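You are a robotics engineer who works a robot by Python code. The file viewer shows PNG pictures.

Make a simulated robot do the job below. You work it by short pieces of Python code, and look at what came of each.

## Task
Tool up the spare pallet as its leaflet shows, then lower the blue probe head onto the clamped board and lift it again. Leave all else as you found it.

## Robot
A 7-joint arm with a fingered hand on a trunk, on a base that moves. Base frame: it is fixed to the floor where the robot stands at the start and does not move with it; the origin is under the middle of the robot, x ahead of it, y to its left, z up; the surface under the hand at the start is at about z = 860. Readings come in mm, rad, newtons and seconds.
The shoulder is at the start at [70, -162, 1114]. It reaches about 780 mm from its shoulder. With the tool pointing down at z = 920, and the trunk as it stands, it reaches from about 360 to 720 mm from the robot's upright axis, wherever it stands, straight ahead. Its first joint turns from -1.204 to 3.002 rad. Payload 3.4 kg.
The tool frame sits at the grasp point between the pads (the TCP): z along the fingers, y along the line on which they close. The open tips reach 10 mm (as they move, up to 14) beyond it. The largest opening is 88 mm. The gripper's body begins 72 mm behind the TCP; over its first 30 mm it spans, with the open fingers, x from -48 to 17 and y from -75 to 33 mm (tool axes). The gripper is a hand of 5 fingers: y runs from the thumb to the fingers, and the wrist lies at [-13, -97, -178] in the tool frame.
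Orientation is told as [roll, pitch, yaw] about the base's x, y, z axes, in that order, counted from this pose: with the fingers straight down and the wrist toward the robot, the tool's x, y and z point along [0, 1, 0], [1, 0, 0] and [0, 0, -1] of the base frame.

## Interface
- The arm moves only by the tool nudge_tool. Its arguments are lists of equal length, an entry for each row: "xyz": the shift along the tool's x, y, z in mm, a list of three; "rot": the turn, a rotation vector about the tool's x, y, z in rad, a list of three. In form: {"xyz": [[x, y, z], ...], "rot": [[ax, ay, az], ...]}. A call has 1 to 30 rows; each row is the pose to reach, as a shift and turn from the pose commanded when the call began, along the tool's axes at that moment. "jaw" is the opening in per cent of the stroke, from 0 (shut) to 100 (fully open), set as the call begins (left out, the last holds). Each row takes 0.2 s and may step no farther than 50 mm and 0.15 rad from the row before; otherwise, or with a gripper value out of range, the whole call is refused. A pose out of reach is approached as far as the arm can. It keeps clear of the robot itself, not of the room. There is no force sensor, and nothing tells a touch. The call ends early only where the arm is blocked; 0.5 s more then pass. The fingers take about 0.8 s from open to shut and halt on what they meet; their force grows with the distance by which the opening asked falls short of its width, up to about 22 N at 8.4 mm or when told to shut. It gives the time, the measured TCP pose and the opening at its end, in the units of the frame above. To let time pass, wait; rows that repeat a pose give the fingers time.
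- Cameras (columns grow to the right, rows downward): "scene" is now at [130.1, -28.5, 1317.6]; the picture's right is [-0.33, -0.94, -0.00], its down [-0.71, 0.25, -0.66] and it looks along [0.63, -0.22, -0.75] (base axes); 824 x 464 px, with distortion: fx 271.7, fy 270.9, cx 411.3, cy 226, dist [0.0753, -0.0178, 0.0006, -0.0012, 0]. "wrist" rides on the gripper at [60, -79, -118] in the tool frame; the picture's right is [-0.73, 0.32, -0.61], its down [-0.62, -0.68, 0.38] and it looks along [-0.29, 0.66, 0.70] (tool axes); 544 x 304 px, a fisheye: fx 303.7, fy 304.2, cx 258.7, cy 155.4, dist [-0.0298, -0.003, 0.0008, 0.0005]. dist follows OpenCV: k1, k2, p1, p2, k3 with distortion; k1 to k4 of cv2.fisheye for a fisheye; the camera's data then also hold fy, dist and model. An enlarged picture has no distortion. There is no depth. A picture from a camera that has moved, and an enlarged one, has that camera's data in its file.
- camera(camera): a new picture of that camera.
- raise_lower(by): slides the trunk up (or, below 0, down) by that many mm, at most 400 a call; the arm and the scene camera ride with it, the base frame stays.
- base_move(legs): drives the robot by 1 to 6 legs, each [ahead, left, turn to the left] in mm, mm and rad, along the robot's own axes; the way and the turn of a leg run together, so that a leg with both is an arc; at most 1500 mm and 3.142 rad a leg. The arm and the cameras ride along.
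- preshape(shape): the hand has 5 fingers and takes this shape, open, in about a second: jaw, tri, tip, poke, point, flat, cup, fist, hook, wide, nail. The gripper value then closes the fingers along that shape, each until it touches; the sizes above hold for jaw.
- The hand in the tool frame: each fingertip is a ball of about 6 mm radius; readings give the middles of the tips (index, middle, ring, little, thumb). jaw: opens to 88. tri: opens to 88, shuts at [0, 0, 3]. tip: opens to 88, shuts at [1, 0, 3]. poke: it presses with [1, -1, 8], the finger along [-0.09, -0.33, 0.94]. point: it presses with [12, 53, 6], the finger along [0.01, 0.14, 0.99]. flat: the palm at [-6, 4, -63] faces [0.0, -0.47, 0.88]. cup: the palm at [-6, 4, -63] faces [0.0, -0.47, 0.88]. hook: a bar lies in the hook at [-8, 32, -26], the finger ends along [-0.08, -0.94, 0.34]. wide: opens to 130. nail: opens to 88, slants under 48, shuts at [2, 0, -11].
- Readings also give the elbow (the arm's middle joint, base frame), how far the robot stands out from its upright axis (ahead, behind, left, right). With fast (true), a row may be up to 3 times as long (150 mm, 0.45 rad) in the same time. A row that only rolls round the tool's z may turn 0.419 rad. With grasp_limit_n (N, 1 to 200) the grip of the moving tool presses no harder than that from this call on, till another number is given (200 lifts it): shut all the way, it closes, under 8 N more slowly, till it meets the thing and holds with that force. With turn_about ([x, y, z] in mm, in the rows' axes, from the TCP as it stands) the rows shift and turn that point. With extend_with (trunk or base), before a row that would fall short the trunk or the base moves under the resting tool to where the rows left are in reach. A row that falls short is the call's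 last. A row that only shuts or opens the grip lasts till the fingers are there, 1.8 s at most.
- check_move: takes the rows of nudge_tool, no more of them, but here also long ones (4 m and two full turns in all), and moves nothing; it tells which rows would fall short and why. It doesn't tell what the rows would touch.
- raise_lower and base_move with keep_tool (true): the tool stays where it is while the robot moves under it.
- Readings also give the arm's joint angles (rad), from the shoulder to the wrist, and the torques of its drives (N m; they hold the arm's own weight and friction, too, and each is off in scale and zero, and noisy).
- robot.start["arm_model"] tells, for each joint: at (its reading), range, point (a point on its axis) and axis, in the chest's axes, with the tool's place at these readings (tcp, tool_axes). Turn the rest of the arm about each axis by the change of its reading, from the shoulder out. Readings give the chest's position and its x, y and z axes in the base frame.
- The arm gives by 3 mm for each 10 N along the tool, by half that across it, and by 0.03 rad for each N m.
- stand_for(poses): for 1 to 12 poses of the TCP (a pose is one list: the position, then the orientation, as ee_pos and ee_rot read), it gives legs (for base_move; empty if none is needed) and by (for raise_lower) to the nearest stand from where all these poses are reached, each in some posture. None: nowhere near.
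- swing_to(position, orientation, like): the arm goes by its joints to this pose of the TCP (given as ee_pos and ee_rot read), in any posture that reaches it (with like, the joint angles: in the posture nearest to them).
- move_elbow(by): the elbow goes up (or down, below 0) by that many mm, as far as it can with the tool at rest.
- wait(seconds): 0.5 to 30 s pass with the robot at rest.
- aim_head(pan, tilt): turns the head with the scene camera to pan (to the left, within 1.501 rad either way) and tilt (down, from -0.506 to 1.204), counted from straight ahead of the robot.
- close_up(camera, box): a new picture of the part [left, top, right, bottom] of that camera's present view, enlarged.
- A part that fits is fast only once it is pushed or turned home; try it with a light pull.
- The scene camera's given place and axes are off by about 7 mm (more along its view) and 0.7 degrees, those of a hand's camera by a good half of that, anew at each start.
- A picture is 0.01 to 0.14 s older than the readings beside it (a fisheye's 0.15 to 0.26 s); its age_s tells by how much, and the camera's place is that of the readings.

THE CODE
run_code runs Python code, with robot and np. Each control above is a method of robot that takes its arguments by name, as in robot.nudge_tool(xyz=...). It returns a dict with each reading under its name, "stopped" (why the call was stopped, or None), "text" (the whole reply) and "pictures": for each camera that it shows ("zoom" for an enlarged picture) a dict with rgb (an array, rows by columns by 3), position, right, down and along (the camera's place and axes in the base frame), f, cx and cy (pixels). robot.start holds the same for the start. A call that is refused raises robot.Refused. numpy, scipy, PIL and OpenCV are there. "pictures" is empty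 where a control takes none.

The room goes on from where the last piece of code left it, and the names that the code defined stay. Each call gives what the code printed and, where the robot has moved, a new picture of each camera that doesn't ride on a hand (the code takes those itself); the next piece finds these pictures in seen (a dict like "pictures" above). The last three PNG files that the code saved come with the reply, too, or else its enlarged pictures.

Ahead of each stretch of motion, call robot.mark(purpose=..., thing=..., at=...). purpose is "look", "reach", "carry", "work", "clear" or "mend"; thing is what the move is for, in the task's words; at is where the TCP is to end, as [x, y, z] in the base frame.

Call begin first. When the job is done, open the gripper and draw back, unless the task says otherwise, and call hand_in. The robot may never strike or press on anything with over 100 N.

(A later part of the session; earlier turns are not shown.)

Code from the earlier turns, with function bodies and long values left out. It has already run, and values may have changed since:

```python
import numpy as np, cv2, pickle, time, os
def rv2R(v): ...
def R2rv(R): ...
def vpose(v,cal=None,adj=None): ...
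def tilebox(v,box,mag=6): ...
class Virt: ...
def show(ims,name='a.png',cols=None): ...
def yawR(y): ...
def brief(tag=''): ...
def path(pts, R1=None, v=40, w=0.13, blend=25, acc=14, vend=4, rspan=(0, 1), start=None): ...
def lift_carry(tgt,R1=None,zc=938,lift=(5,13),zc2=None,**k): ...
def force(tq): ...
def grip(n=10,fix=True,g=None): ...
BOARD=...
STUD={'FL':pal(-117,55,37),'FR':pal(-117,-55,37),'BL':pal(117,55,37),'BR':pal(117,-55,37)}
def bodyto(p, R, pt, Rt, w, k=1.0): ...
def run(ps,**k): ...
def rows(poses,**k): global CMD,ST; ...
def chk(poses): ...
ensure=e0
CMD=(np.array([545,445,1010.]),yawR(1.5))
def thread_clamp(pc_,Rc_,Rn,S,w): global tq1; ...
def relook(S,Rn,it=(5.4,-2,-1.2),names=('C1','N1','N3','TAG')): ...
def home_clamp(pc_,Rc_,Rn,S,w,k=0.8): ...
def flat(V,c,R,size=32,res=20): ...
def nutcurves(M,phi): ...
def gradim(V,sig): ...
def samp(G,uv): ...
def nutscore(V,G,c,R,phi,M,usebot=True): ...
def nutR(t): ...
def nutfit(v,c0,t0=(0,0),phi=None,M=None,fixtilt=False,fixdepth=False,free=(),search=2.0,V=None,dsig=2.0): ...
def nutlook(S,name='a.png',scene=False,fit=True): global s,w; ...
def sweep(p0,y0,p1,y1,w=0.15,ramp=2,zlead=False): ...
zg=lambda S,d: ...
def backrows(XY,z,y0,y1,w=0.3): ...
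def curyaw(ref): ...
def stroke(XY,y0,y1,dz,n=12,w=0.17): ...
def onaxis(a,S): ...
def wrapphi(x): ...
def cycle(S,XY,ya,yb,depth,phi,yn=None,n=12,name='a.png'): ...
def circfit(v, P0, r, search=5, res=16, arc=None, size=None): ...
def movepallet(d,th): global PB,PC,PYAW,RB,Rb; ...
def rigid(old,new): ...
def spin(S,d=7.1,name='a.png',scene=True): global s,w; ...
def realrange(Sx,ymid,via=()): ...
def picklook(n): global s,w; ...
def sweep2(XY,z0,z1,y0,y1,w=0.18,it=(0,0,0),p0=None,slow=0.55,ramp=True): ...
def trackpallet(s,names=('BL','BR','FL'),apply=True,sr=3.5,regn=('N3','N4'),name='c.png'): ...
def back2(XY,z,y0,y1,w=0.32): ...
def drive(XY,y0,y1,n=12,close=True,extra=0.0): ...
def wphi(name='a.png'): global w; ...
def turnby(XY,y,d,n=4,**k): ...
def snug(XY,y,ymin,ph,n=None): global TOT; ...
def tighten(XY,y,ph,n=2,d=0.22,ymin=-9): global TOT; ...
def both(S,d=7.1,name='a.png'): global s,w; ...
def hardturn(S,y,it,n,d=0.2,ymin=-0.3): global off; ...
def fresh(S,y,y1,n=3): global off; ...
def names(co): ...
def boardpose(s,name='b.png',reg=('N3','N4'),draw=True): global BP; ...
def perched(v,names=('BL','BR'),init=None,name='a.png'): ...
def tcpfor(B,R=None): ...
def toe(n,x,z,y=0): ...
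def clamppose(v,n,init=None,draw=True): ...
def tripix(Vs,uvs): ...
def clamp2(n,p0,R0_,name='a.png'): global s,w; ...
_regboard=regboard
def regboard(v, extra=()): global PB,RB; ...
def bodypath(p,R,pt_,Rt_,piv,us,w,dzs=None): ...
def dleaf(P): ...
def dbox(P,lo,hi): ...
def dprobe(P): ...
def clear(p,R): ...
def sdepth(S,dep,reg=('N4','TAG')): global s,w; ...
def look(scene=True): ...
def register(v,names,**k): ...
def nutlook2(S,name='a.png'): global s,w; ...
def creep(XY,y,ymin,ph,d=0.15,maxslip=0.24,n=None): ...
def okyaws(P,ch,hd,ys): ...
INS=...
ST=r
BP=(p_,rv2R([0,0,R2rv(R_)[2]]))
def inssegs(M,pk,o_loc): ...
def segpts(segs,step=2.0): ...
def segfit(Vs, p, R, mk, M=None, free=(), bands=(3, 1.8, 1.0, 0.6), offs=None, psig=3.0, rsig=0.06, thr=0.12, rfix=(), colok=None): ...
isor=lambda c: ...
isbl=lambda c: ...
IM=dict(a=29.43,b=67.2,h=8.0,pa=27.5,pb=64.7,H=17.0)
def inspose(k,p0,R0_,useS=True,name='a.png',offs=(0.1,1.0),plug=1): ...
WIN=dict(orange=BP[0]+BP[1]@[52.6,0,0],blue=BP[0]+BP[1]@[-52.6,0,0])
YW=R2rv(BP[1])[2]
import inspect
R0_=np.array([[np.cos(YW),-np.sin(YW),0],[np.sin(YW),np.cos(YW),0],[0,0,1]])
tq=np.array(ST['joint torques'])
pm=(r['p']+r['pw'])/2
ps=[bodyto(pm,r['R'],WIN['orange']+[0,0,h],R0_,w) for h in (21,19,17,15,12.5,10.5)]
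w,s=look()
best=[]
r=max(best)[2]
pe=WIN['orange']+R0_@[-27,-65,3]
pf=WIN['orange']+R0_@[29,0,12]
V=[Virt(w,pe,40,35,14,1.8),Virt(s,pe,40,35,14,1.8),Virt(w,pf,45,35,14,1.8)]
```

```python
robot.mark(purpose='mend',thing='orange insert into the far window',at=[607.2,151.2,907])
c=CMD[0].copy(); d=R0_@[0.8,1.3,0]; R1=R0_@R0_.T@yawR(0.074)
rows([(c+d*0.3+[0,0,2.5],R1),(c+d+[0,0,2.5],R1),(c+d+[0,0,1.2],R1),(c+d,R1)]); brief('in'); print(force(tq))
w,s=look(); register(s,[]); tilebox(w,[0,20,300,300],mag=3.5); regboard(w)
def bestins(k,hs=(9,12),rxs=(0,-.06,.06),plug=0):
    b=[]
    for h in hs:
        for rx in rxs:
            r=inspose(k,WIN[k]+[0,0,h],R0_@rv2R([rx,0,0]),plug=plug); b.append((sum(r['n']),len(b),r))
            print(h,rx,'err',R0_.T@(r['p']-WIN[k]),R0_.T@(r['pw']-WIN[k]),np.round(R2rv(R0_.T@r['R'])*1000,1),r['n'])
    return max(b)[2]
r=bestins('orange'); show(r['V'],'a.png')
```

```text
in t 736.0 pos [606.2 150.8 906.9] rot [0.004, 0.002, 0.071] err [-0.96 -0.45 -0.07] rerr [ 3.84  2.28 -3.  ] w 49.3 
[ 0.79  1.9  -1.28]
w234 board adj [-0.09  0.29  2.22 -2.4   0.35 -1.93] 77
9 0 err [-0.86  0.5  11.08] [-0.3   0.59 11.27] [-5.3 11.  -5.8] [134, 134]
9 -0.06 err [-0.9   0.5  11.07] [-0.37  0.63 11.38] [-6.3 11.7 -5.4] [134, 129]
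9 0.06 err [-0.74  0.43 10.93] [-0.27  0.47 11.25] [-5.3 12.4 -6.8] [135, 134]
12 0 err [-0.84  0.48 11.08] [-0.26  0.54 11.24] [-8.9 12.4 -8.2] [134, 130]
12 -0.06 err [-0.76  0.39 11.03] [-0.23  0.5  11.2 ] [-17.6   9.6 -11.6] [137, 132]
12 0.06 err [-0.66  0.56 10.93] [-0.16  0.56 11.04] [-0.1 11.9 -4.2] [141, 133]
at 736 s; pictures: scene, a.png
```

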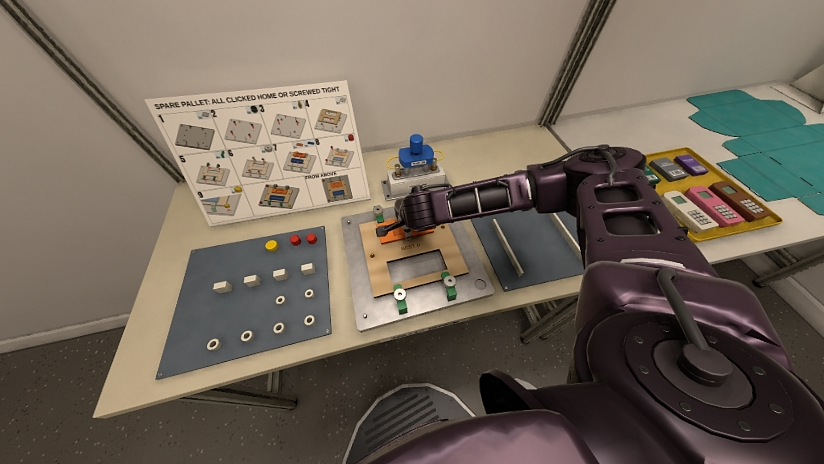

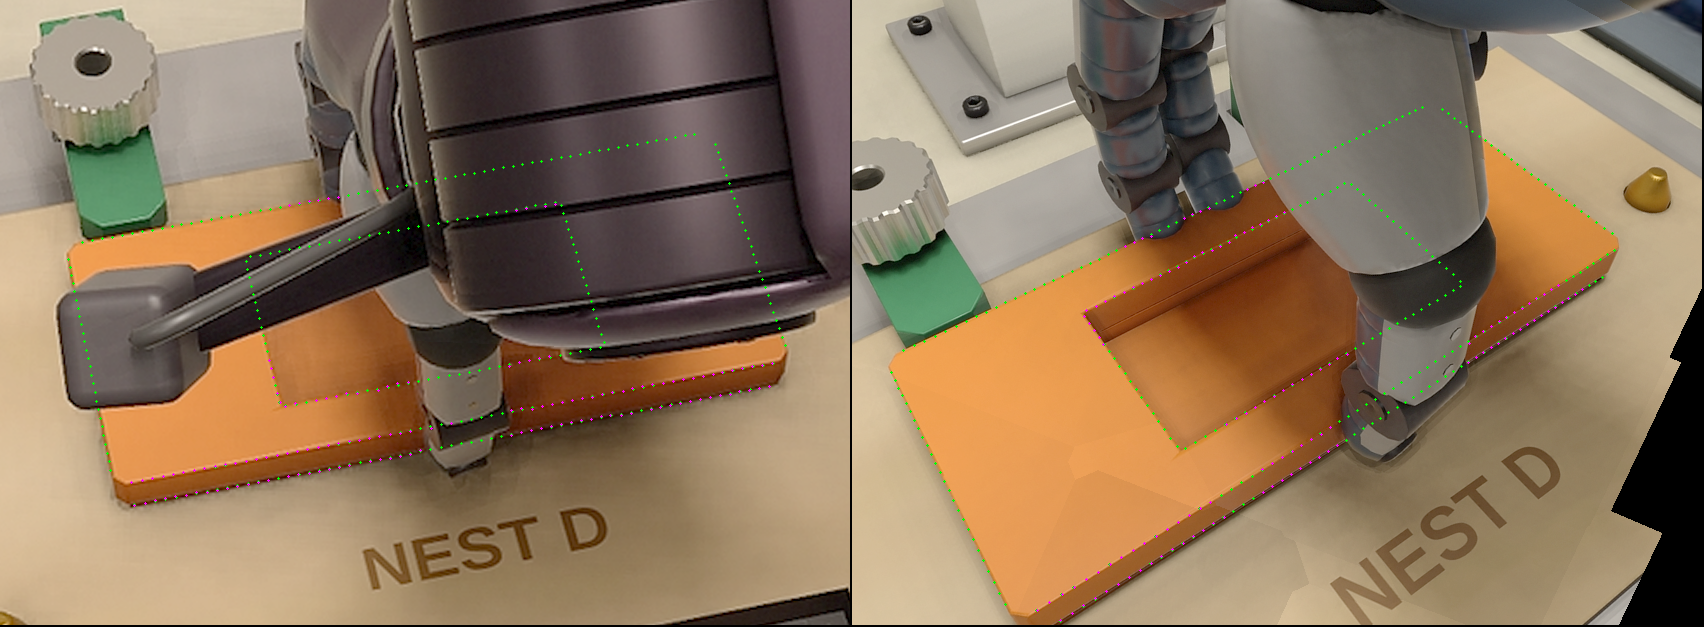

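```python
robot.mark(purpose='work',thing='press the orange insert home',at=[607.2,151.0,902])
c=CMD[0].copy()
rows([(c+[0,0,-z],CMD[1]) for z in (2,4,5.5)]); brief('in'); print(force(tq),ST['fingertips'])
w,s=look(); register(s,[]); tilebox(w,[0,20,300,300],mag=3.5); regboard(w)
r=bestins('orange',hs=(8,10),rxs=(0,)); show(r['V'],'a.png')
```

```text
in t 736.7 pos [606.3 150.9 906.4] rot [0.004, -0.004, 0.073] err [-0.86 -0.35  4.93] rerr [ 4.28 -3.7  -0.99] w 49.5 
[  1.     1.95 -10.16] [[6.6, 31.2, 3.8], [-7.8, 30.8, 2.3], [-21.9, -4.2, -54.8], [-31.1, -4.8, -59.2], [-1.7, -32.7, 3.1]]
w235 board adj [-1.74  1.69  0.46 -2.2   0.95 -1.65] 76
8 0 err [-0.99  0.61 10.67] [-0.86  0.8  10.73] [-2.4 14.7 -1.1] [131, 136]
10 0 err [-1.16  0.66 10.98] [-0.95  0.83 10.87] [-0.4 16.3 -0.3] [130, 134]
at 737 s; pictures: scene, a.png
```

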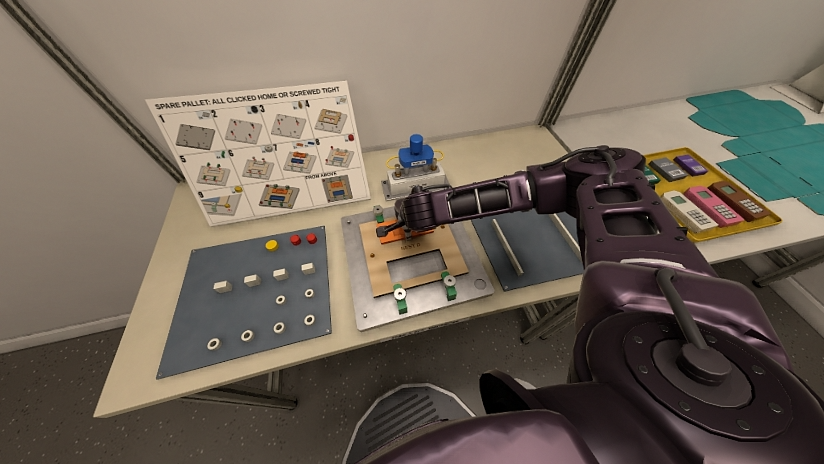

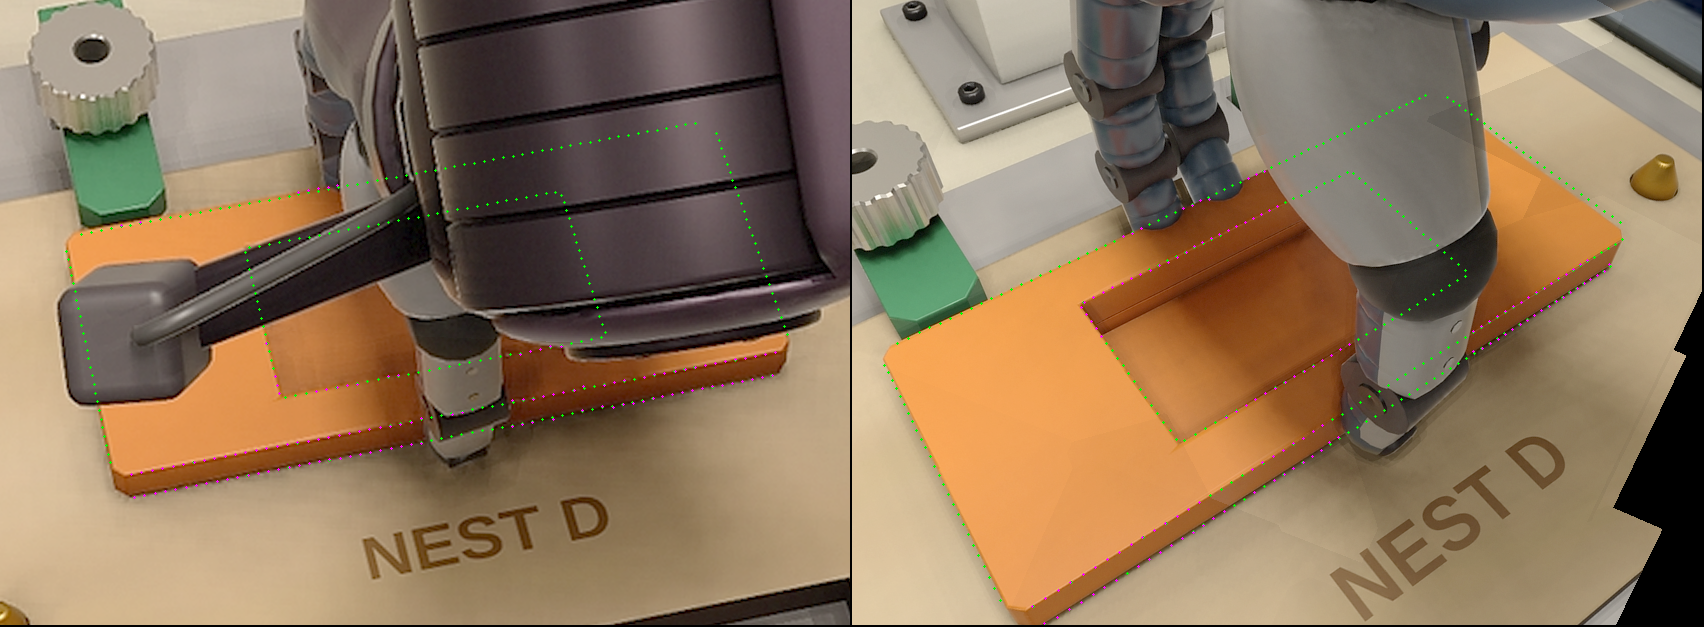

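```python
robot.mark(purpose='work',thing='press the orange insert home',at=[606.6,150,921])
c=CMD[0].copy(); c[2]=0
rows([(c+[0,0,906.5],CMD[1]),(c+[0,0,907.5],CMD[1]),(c+[0,0,913],CMD[1]),(np.array([606.4,149.9,920.5]),CMD[1])],jaw=76); brief('up')
tq=np.array(ST['joint torques'])
w,s=look(); register(s,[]); tilebox(w,[0,20,300,300],mag=3.5); regboard(w)
r=bestins('orange',hs=(8,10.5),rxs=(0,)); show(r['V'],'a.png')
```

```text
up t 738.0 pos [605.8 149.  919.9] rot [0.002, 0.001, 0.07] err [-0.6 -0.9 -0.6] rerr [ 1.92  1.14 -4.  ] w 67.2 
w236 board adj [ 0.73  1.8  -0.52 -1.35 -0.26 -2.13] 80
8 0 err [0.57 0.01 6.86] [0.24 0.06 6.27] [ -1.9 -20.3  -0.2] [147, 152]
10.5 0 err [0.43 0.16 7.15] [0.28 0.08 6.19] [  0.4 -21.3   0.9] [150, 148]
at 738 s; pictures: scene, a.png
```

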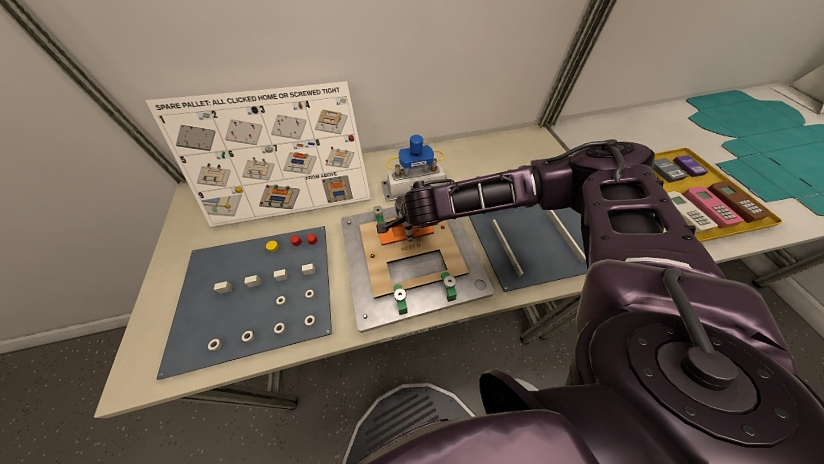

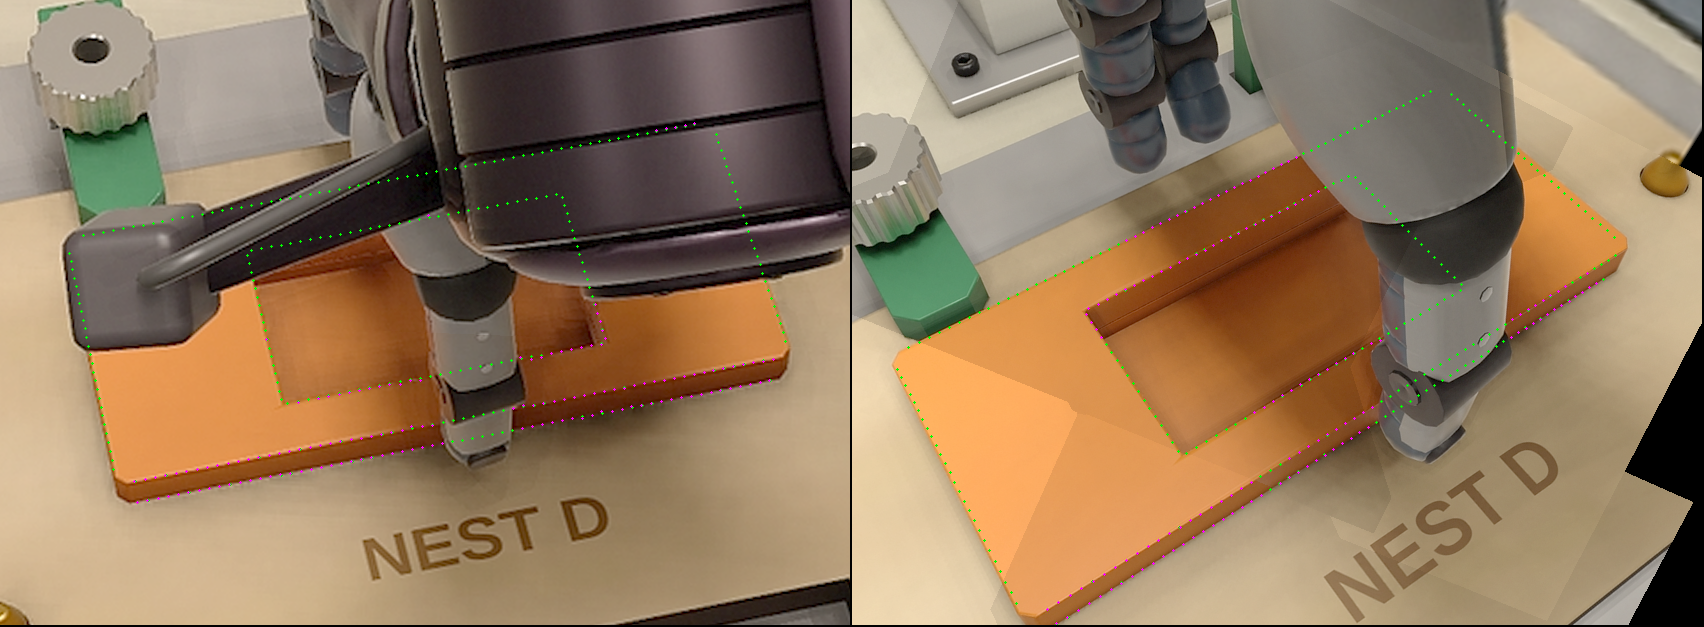

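```python
robot.mark(purpose='work',thing='press the orange insert home',at=[606.6,150,901])
c=np.array([606.6,150.3,0]); R1=CMD[1]
rows([(c+[0,0,z],R1) for z in (920,919,918,917,914,908,903,900,897,894,891.5)],jaw=0,grasp_limit_n=10); brief('press'); print(force(tq),ST['fingertips'])
w,s=look(); register(s,[]); tilebox(w,[0,20,300,300],mag=3.5); regboard(w)
r=bestins('orange',hs=(7,8.5),rxs=(0,)); show(r['V'],'a.png')
```

```text
press t 742.7 pos [605.7 149.4 902.3] rot [0.005, -0.011, 0.071] err [-0.9 -0.9 10.8] rerr [  5.78 -10.61  -2.97] w 0.0 
[  3.58   1.53 -24.68] [[6.3, 0.5, 2.6], [-8.1, -0.2, 2.4], [-21.0, -3.8, -55.0], [-31.3, -4.5, -58.3], [0.6, -2.9, 1.5]]
w237 board adj [-1.48  1.64  0.73 -3.43  0.55 -1.88] 74
7 0 err [0.59 0.28 7.91] [0.33 0.26 7.89] [-1.  -4.8 -0.2] [156, 173]
8.5 0 err [0.54 0.35 8.04] [0.37 0.21 7.86] [-2.8 -5.6 -0.9] [159, 174]
at 743 s; pictures: scene, a.png
```

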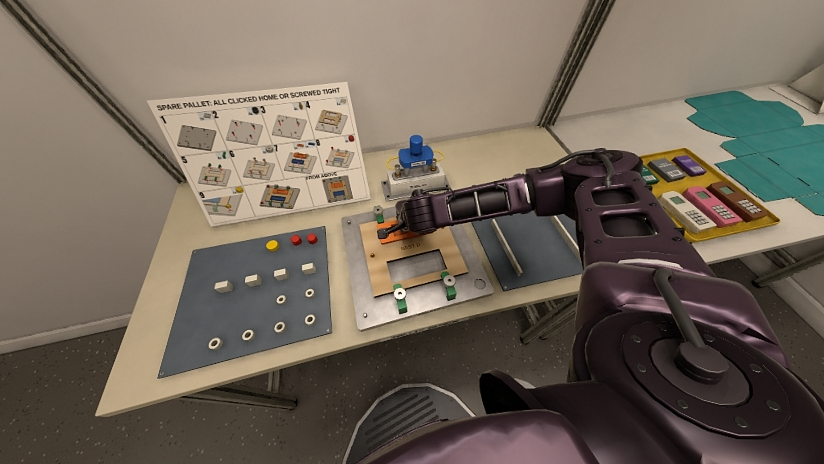

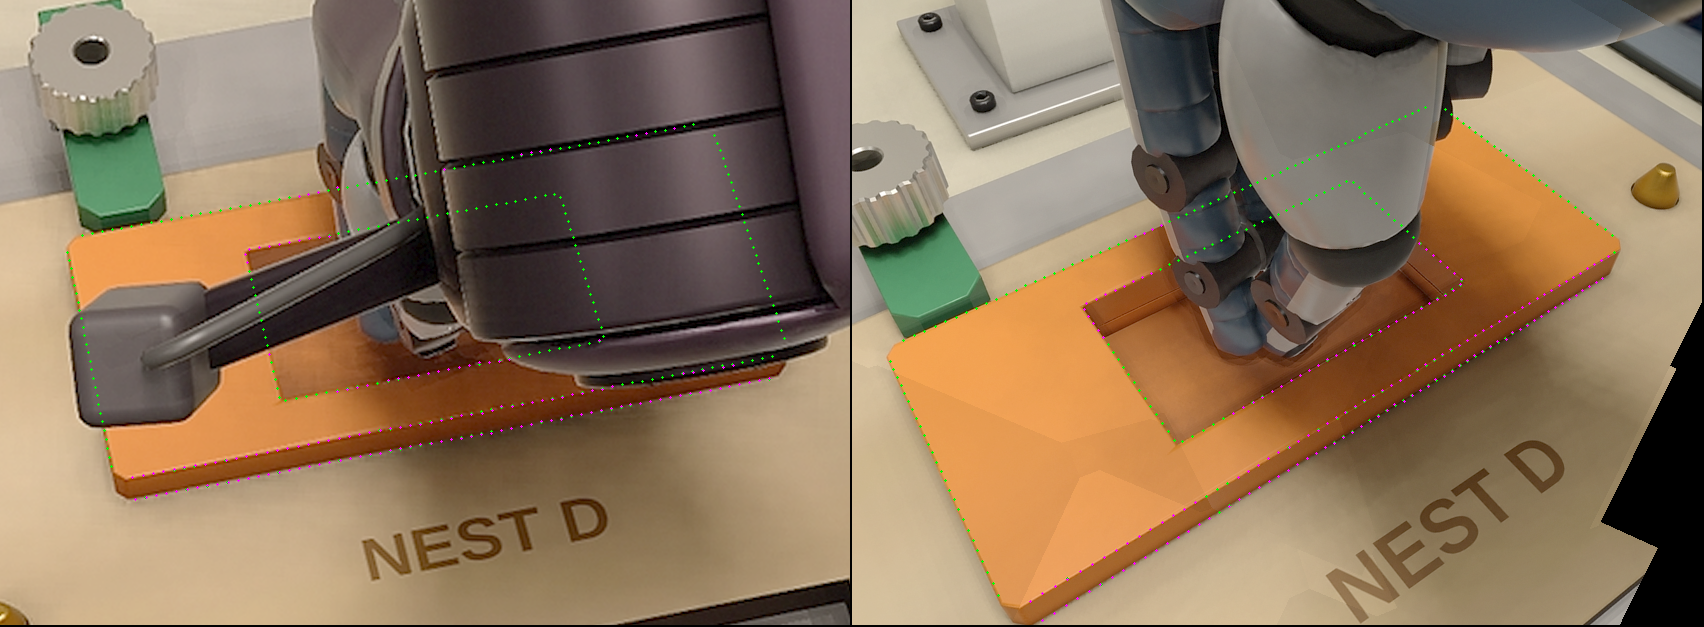

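```python
J=INS['blue']; g=np.array(J['c'])+[0.2,0.6,0]; print(J['c'],J['yaw'])
robot.mark(purpose='reach',thing='blue insert',at=[float(g[0]),float(g[1]),881])
c=CMD[0].copy(); c[2]=0
rows([(c+[0,0,z],CMD[1]) for z in (900,910,924)])
ps=path([c+[0,0,946],[g[0],g[1],946],[g[0],g[1],900]],yawR(J['yaw']),blend=28,rspan=(0.1,0.8))
print(len(ps),min(clear(*q) for q in ps))
run(ps,jaw=90); brief('over')
w,s=look(); register(s,[])
r=inspose('blue',np.array(J['c']),R0_@rv2R([0,0,J['yaw']-YW]))
print(r['p'],r['pw'],np.round(R2rv(r['R'])*1000,1),r['it'],r['n']); show(r['V'],'a.png')
```

```text
[ 677.82 -123.74  881.21] 0.049446598043925344
12 (np.float64(92.55714272755502), 5)
over t 746.4 pos [ 678.2 -123.3  901.5] rot [-0.002, 0.0, 0.051] err [ 0.18 -0.16  1.5 ] rerr [-2.   -0.1   1.55] w 79.6 
[ 680.   -125.02  878.64] [ 678.93 -123.96  876.66] [-4.3 -5.4 47.4] [ 0.29  0.61 22.11] [433, 357]
at 746 s; pictures: scene, a.png
```

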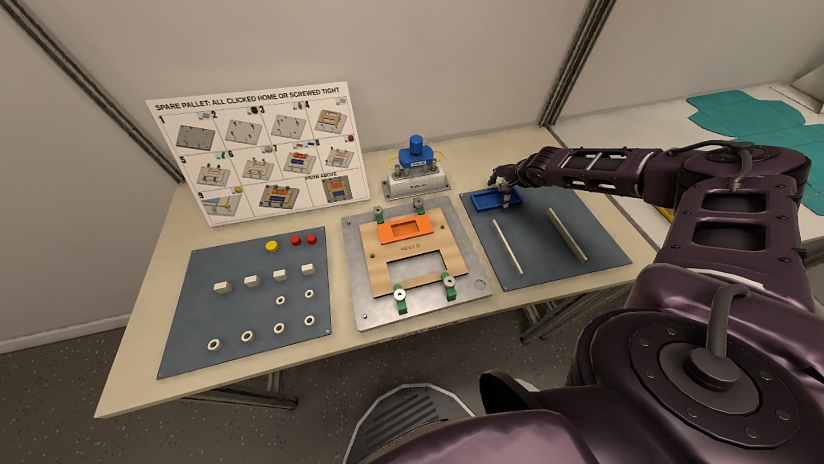

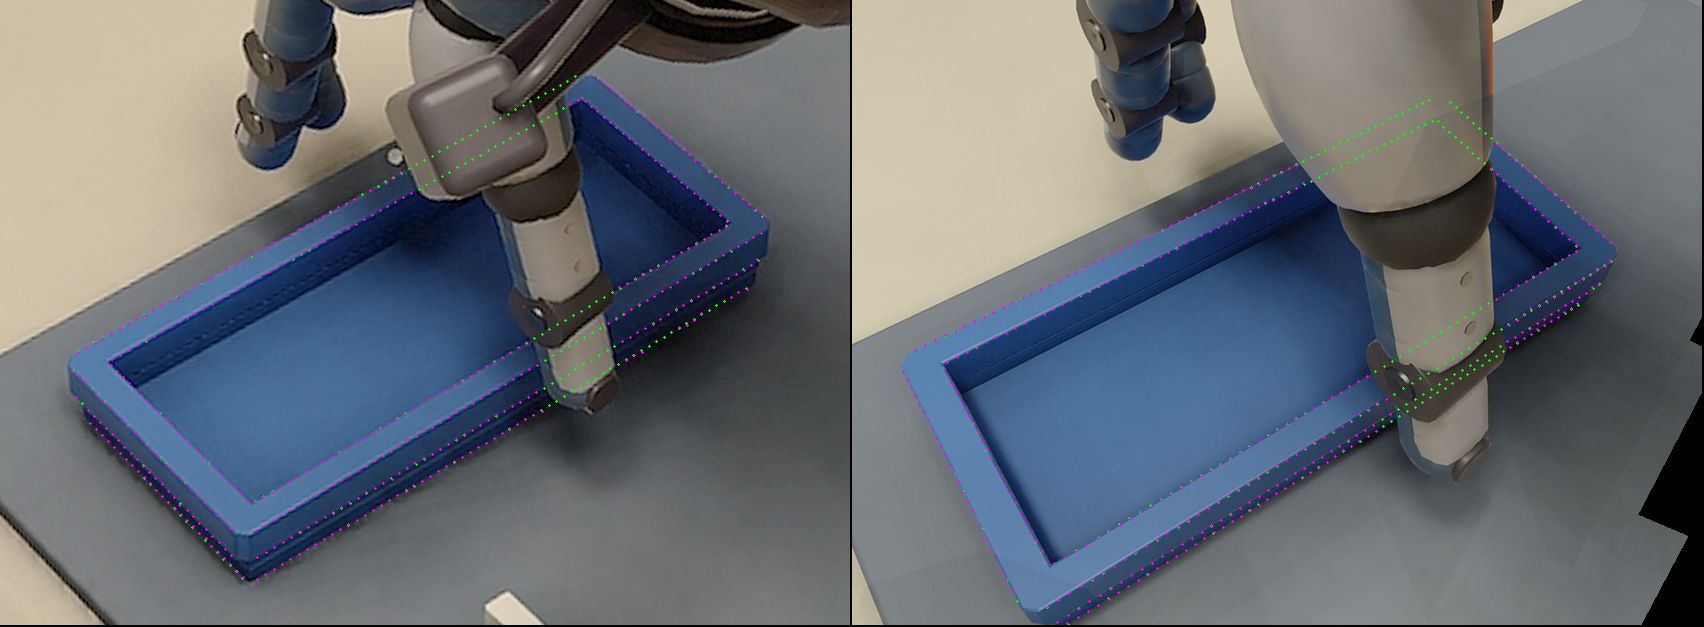

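```python
c=CMD[0].copy(); c[2]=0; c+=[0.4,0.1,0]
rows([(c+[0,0,z],yawR(0.049)) for z in (892,884,880.2)]); brief('down')
grip(14,fix=False)
w,s=look(); register(s,[])
r=inspose('blue',np.array(J['c']),R0_@rv2R([0,0,J['yaw']-YW]))
print(r['p'],r['pw'],np.round(R2rv(r['R'])*1000,1),r['it'],r['n']); show(r['V'],'a.png')
```

```text
down t 747.4 pos [ 677.  -122.4  881. ] rot [-0.001, 0.001, 0.048] err [-1.42  0.64  0.8 ] rerr [-1.05  0.95 -1.  ] w 79.6 
grip t 749.2 pos [ 677.1 -122.6  881.1] rot [-0.002, 0.0, 0.048] err [-1.32  0.44  0.9 ] rerr [-2.  -0.1 -1. ] w 59.1 
[[7.0, 36.4, 5.3], [-7.3, 34.1, 3.4], [-20.9, -6.3, -50.8], [-29.9, -7.1, -56.0], [1.4, -32.4, 3.6]]
[ 679.06 -123.12  881.39] [ 678.49 -123.43  881.1 ] [  -0.7 -107.1   61.4] [-0.68  0.06 -0.59] [310, 188]
at 749 s; pictures: scene, a.png
```

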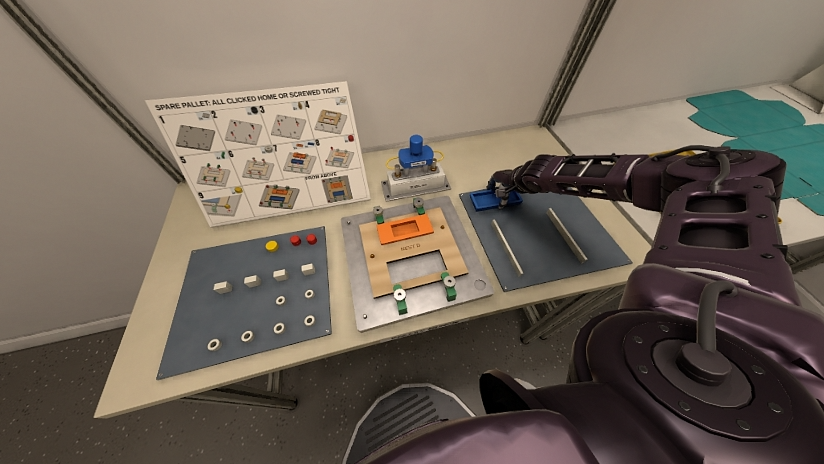

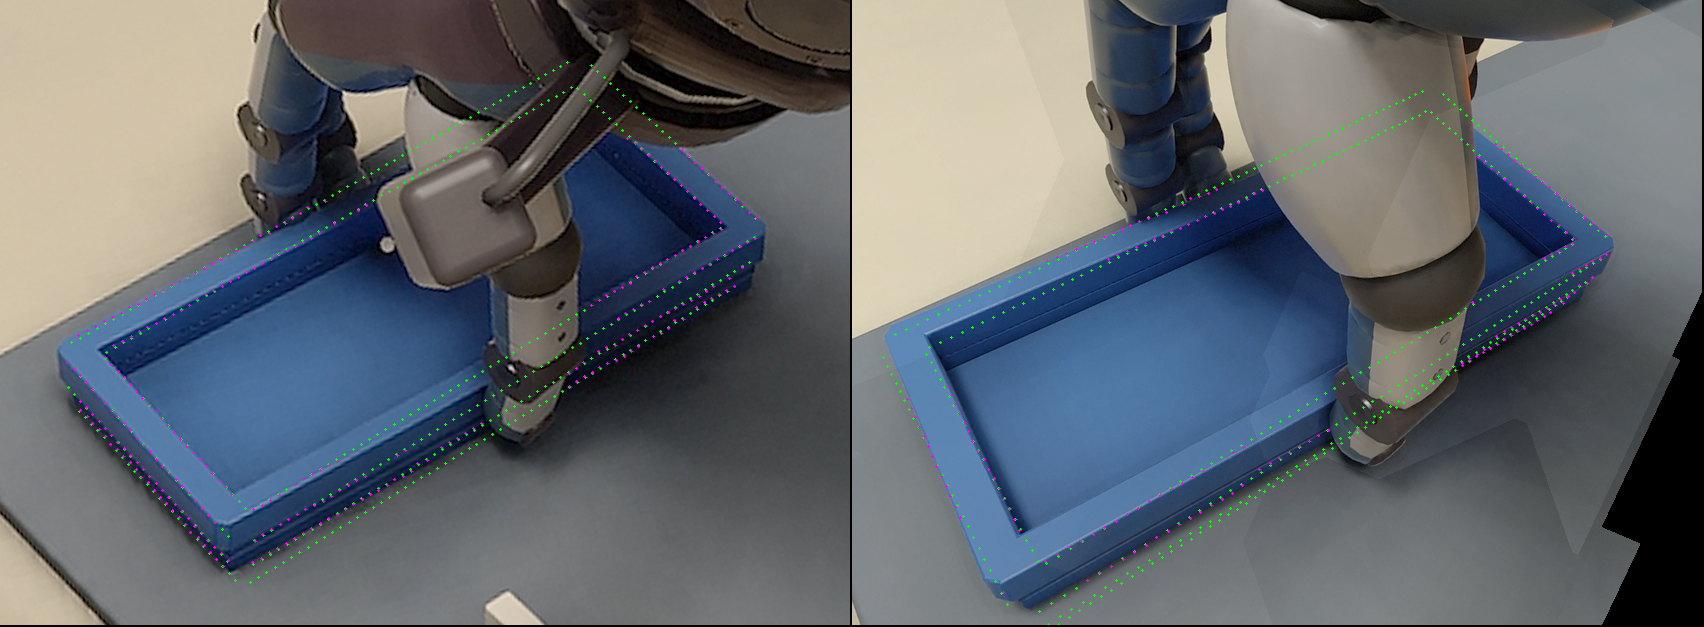

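```python
def multi(k,p0,R0_,dz=(0,2),dyaw=(-.05,0,.05),dry=(0,),plug=1):
    b=[]
    for z in dz:
        for y in dyaw:
            for ry in dry:
                r=inspose(k,p0+[0,0,z],R0_@rv2R([0,ry,y]),plug=plug); b.append((sum(r['n']),len(b),r))
                print(z,y,ry,r['p'],r['pw'],np.round(R2rv(r['R'])*1000,1),r['it'],r['n'])
    return max(b)[2]
r=multi('blue',np.array(J['c']),R0_@rv2R([0,0,J['yaw']-YW]),dyaw=(-.06,-.03,0.03)); show(r['V'],'a.png')
```

```text
0 -0.06 0 [ 681.09 -123.91  879.76] [ 681.06 -123.24  880.57] [-3.3 -2.8 10.7] [-0.63  2.65 -0.06] [397, 350]
0 -0.03 0 [ 681.12 -123.9   879.73] [ 681.02 -123.24  880.61] [-2.7 -3.3 11.6] [-0.63  2.61 -0.1 ] [396, 350]
0 0.03 0 [ 679.24 -124.52  878.32] [ 678.62 -123.88  879.09] [-13.3 -32.8  65.2] [-1.14  0.18  1.42] [265, 188]
2 -0.06 0 [ 681.06 -123.89  879.82] [ 681.04 -123.23  880.58] [-3.3 -2.7 10.5] [-0.62  2.62 -0.07] [395, 350]
2 -0.03 0 [ 681.1  -123.92  879.76] [ 681.06 -123.23  880.57] [-3.5 -2.9 10.8] [-0.62  2.64 -0.06] [394, 350]
2 0.03 0 [ 678.9  -122.92  881.74] [ 678.39 -123.35  881.23] [   0.9 -103.9   61.2] [-0.61 -0.03 -0.72] [305, 189]
at 749 s; pictures: a.png
```

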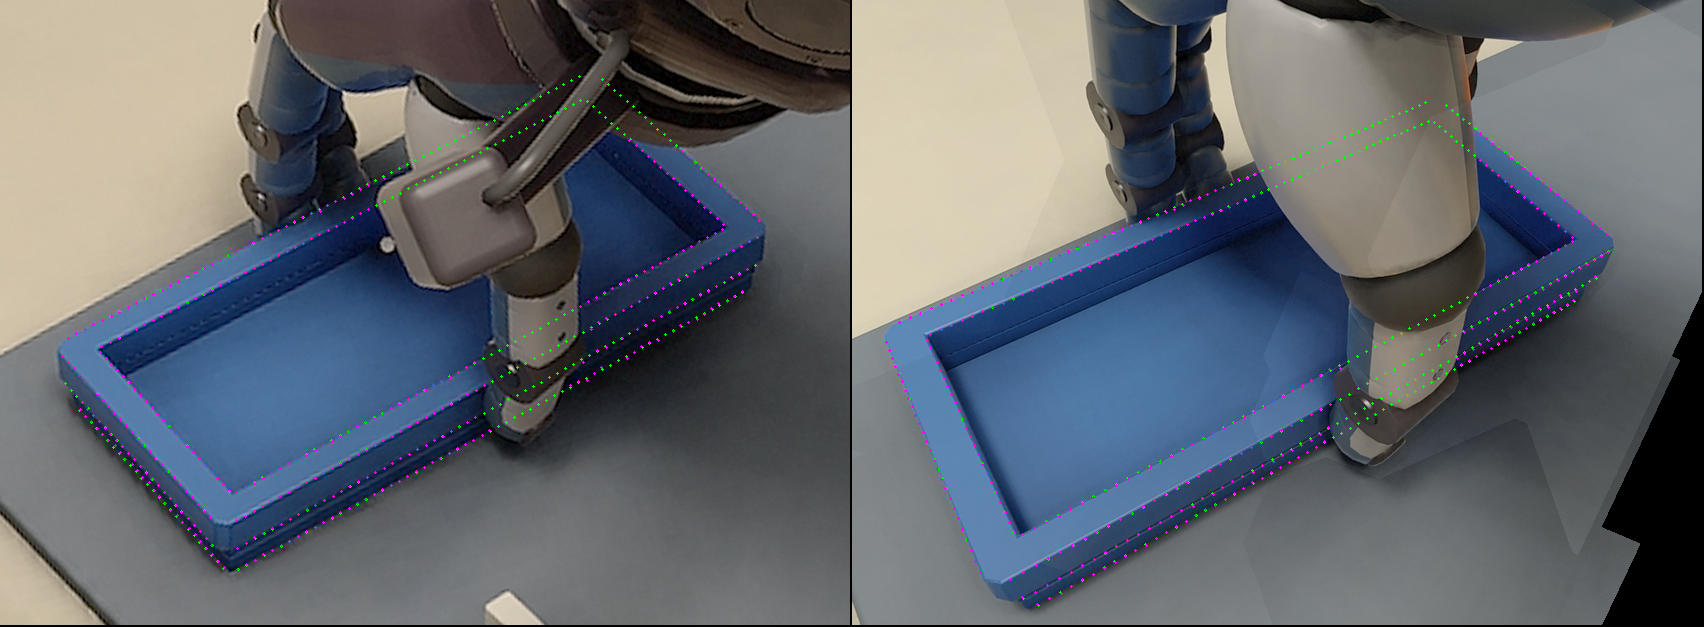

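```python
print({k:(v if not isinstance(v,dict) else v.get('P')) for k,v in STUD.items()})
it=r['it']; Rit=r['Rit']
R1=yawR(YW+0.0375); tgt=WIN['blue']+[0,0,23.5]-R1@it
robot.mark(purpose='carry',thing='blue insert into the near window',at=[float(x) for x in tgt])
ps=lift_carry(tgt,R1,zc=950,zc2=946); print(len(ps),tgt)
run(ps); brief('hover')
w,s=look(); register(s,[]); tilebox(w,[0,20,300,300],mag=3.5); regboard(w)
r=multi('blue',WIN['blue']+[0,0,22.5],R0_,dz=(0,),dyaw=(-.03,0,.03))
print('err',R0_.T@(r['p']-WIN['blue']),R0_.T@(r['pw']-WIN['blue']),np.round(R2rv(R0_.T@r['R'])*1000,1)); show(r['V'],'a.png')
```

```text
{'FL': array([432.45, 191.06, 911.43]), 'FR': array([441.42,  81.41, 911.43]), 'BL': array([665.91, 210.15, 911.43]), 'BR': array([674.87, 100.5 , 911.43])}
15 [499.07 141.72 918.86]
hover t 752.5 pos [499.2 143.  918.6] rot [-0.001, -0.001, 0.113] err [ 0.13  1.28 -0.26] rerr [-0.88 -1.11 -5.59] w 58.3 
w240 board adj [-0.01  0.73  4.26 -2.4   2.53 -2.47] 114
0 -0.03 0 [499.51 141.85 921.33] [499.78 142.29 922.19] [20.7 10.2 88.6] [-1.02  1.69 -0.07] [42, 241]
0 0 0 [499.44 141.81 921.37] [499.79 142.29 922.17] [20.5  9.5 88.7] [-1.02  1.7  -0.05] [42, 242]
0 0.03 0 [499.45 141.97 921.12] [499.79 142.28 922.18] [20.6  9.8 89.2] [-1.02  1.7  -0.06] [42, 241]
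err [-2.29  0.59 25.95] [-1.9   1.03 26.75] [20.8  8.7  7.6]
at 753 s; pictures: scene, a.png
```

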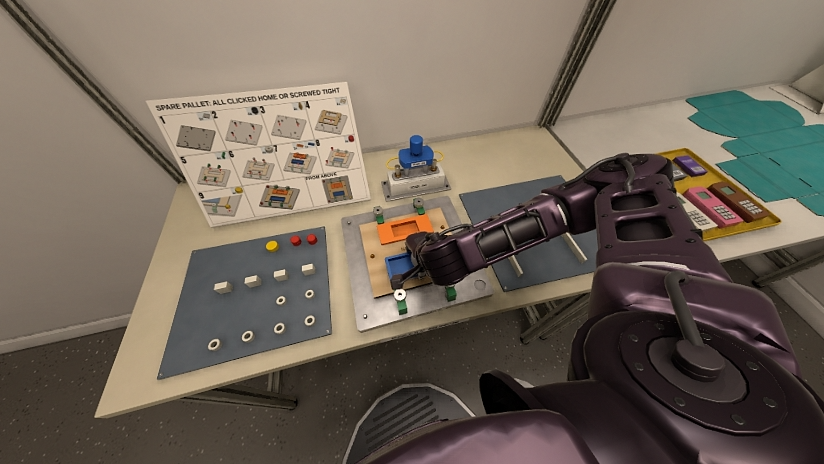

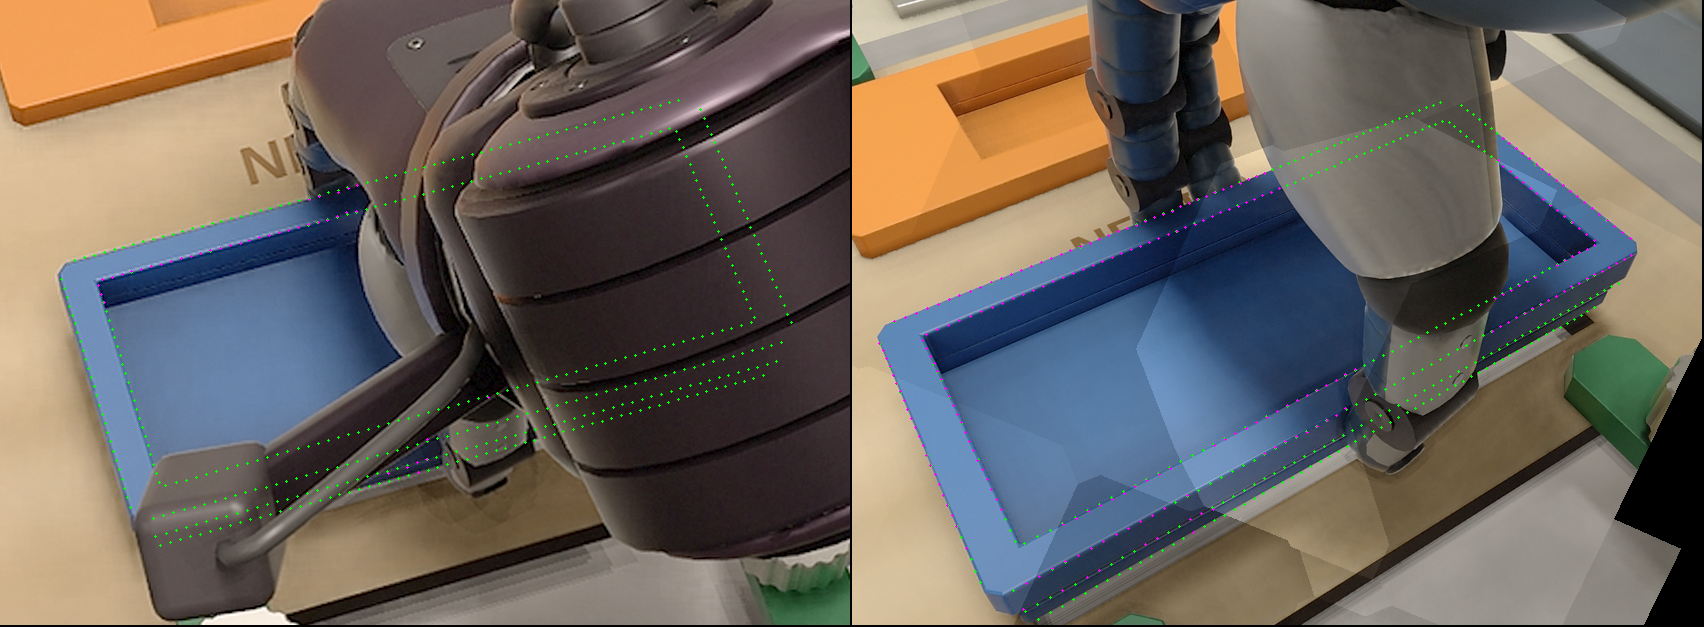

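```python
print(BOARD); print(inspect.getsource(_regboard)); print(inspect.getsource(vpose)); print(w.keys())
V=Virt(w,BP[0]+R0_@[-30,0,0],260,190,6,1.6); show([V],'a.png')
```

```text
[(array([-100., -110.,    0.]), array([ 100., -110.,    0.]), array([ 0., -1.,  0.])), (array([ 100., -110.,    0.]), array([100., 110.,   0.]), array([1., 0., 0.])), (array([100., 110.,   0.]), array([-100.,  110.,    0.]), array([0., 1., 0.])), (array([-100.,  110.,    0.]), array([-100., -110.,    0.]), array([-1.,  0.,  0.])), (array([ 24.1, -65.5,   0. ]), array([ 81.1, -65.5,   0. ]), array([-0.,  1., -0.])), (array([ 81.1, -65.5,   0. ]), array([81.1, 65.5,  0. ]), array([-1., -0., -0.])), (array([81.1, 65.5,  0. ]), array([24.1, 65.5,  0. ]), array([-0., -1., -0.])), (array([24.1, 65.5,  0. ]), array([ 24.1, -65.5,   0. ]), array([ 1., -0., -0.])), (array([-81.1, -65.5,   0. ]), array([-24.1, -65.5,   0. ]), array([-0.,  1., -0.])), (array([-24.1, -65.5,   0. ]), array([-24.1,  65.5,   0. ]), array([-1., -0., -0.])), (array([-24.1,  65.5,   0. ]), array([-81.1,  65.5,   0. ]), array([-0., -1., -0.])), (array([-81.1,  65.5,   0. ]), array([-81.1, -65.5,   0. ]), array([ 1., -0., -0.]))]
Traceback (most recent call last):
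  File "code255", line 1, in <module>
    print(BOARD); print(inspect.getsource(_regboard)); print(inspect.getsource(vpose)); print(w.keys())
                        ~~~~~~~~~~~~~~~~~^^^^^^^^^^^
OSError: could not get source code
at 753 s; pictures: none, as the robot has not moved
```

```python
print(w.keys())
def nestsegs(o_loc,orange=True,nearwin=True):
    S_=[(a+(b-a)*0.02,b+(a-b)*0.02) for a,b,n in BOARD[:4]]
    if nearwin: S_+=[(BOARD[11][0],BOARD[11][1]),(BOARD[8][0],BOARD[8][0]+[8,0,0])]
    if orange:
        c=np.array([52.6+0.45,0.28,7.84]); S_+=[(a+c,b+c) for a,b in inssegs(dict(IM,plug=0),INS['orange']['pk'],o_loc-c)]
    return S_
tilebox(w,[0,0,544,304],mag=2.5)
Vb=Virt(w,BP[0]+R0_@[-20,0,0],270,200,5,1.6)
notblue=lambda c:(c[...,0].astype(float)>c[...,2]*1.15)&(c[...,0]>60)
rb=segfit([Vb],BP[0],BP[1],lambda M,o:nestsegs(o),{},colok=notblue,bands=(4,2.4,1.4,.9,.6),psig=6)
print(rb['p']-BP[0],np.round(R2rv(rb['R']@BP[1].T)*1000,1),rb['n'],rb['sd'])
pr=rb['R'].T@(r['pw']-rb['p'])-[-52.6,0,0]; print('rel',pr,np.round(R2rv(rb['R'].T@r['R'])*1000,1))
show([Vb],'a.png')
```

```text
dict_keys(['name', 'cam', 'pic', 'pos', 'R', 'tiles', 'adj', 'st', 'cmd'])
[ 0.18  0.06 -0.11] [-1.1  0.3  0.2] [483] [0.04 0.05 0.04 0.04 0.03 0.03]
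rel [-2.09  0.97 26.83] [22.   8.2  7.4]
at 753 s; pictures: a.png
```

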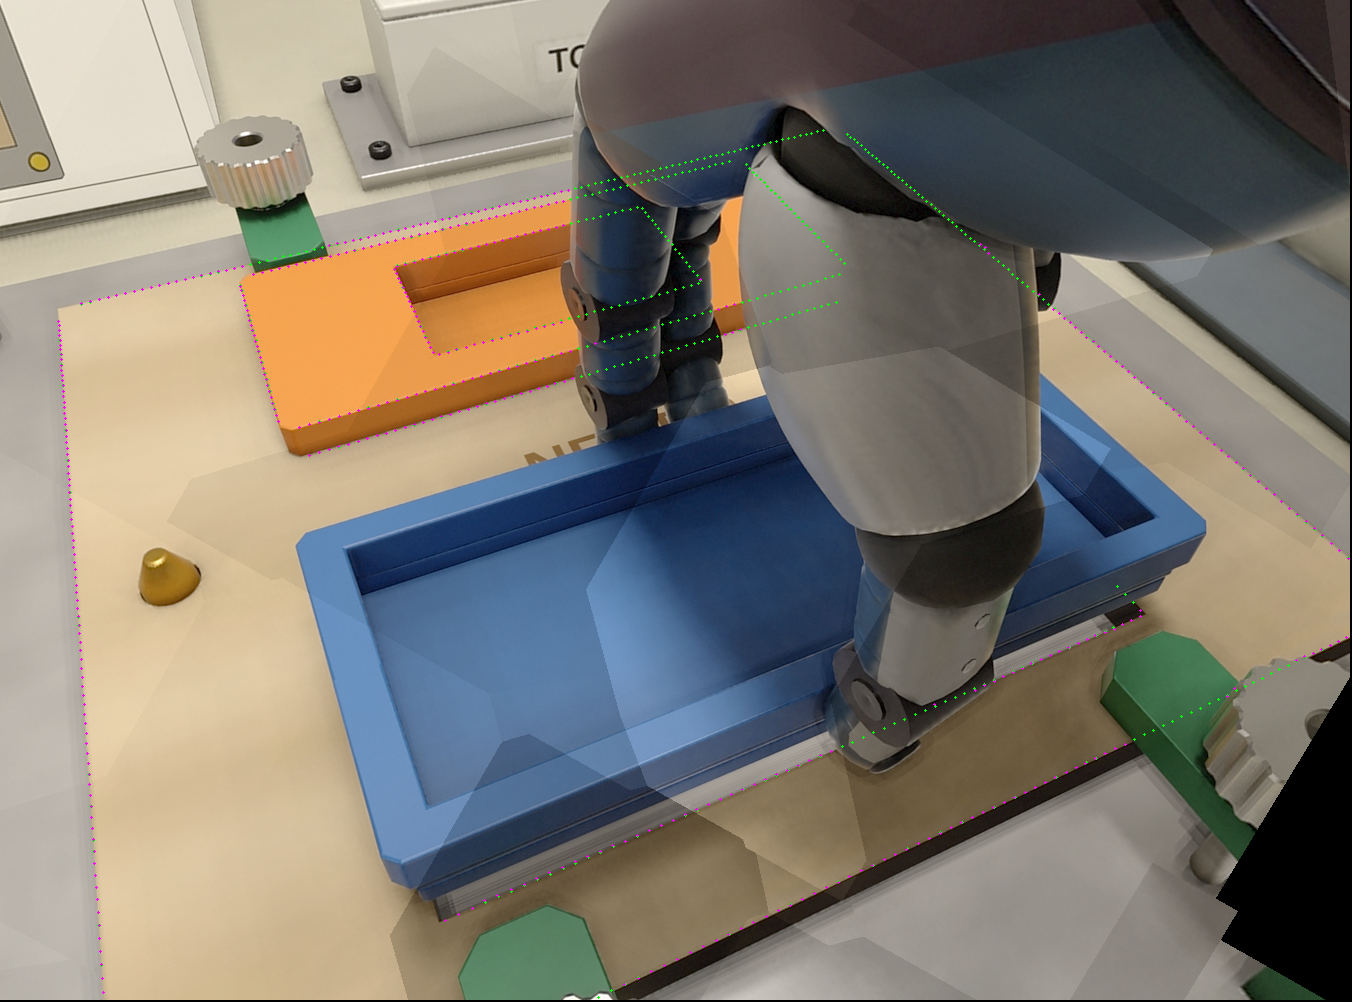

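```python
tq=np.array(ST['joint torques'])
pm=r['pw']-[0.1,0.05,0]
ps=[bodyto(pm,r['R'],WIN['blue']+[0,0,h],R0_,w,k) for h,k in ((23.5,.7),(20.3,1))]
rows(ps); brief('hover'); print(force(tq))
w,s=look(); register(s,[]); tilebox(w,[0,20,300,300],mag=3.5); regboard(w)
r=multi('blue',WIN['blue']+[0,0,20.3],R0_,dz=(0,),dyaw=(-.015,.015))
print('err',R0_.T@(r['p']-WIN['blue']),R0_.T@(r['pw']-WIN['blue']),np.round(R2rv(R0_.T@r['R'])*1000,1)); show(r['V'],'a.png')
```

```text
hover t 753.5 pos [501.3 141.2 913.9] rot [-0.019, -0.007, 0.114] err [0.14 0.29 1.52] rerr [2.01 1.19 2.91] w 58.3 
[-0.08 -0.51  1.93]
w241 board adj [-1.91 -0.44  2.64  0.75 -0.91  0.36] 88
0 -0.015 0 [500.79 140.31 915.99] [501.35 139.6  916.18] [ 2.9 -1.9 88.4] [-0.97  1.73 -0.06] [46, 222]
0 0.015 0 [500.81 140.3  915.96] [501.36 139.6  916.17] [ 2.9 -1.8 88.5] [-0.98  1.74 -0.06] [46, 222]
err [-1.05 -1.04 20.53] [-0.56 -1.78 20.75] [ 2.8 -1.9  7.4]
at 754 s; pictures: scene, a.png
```

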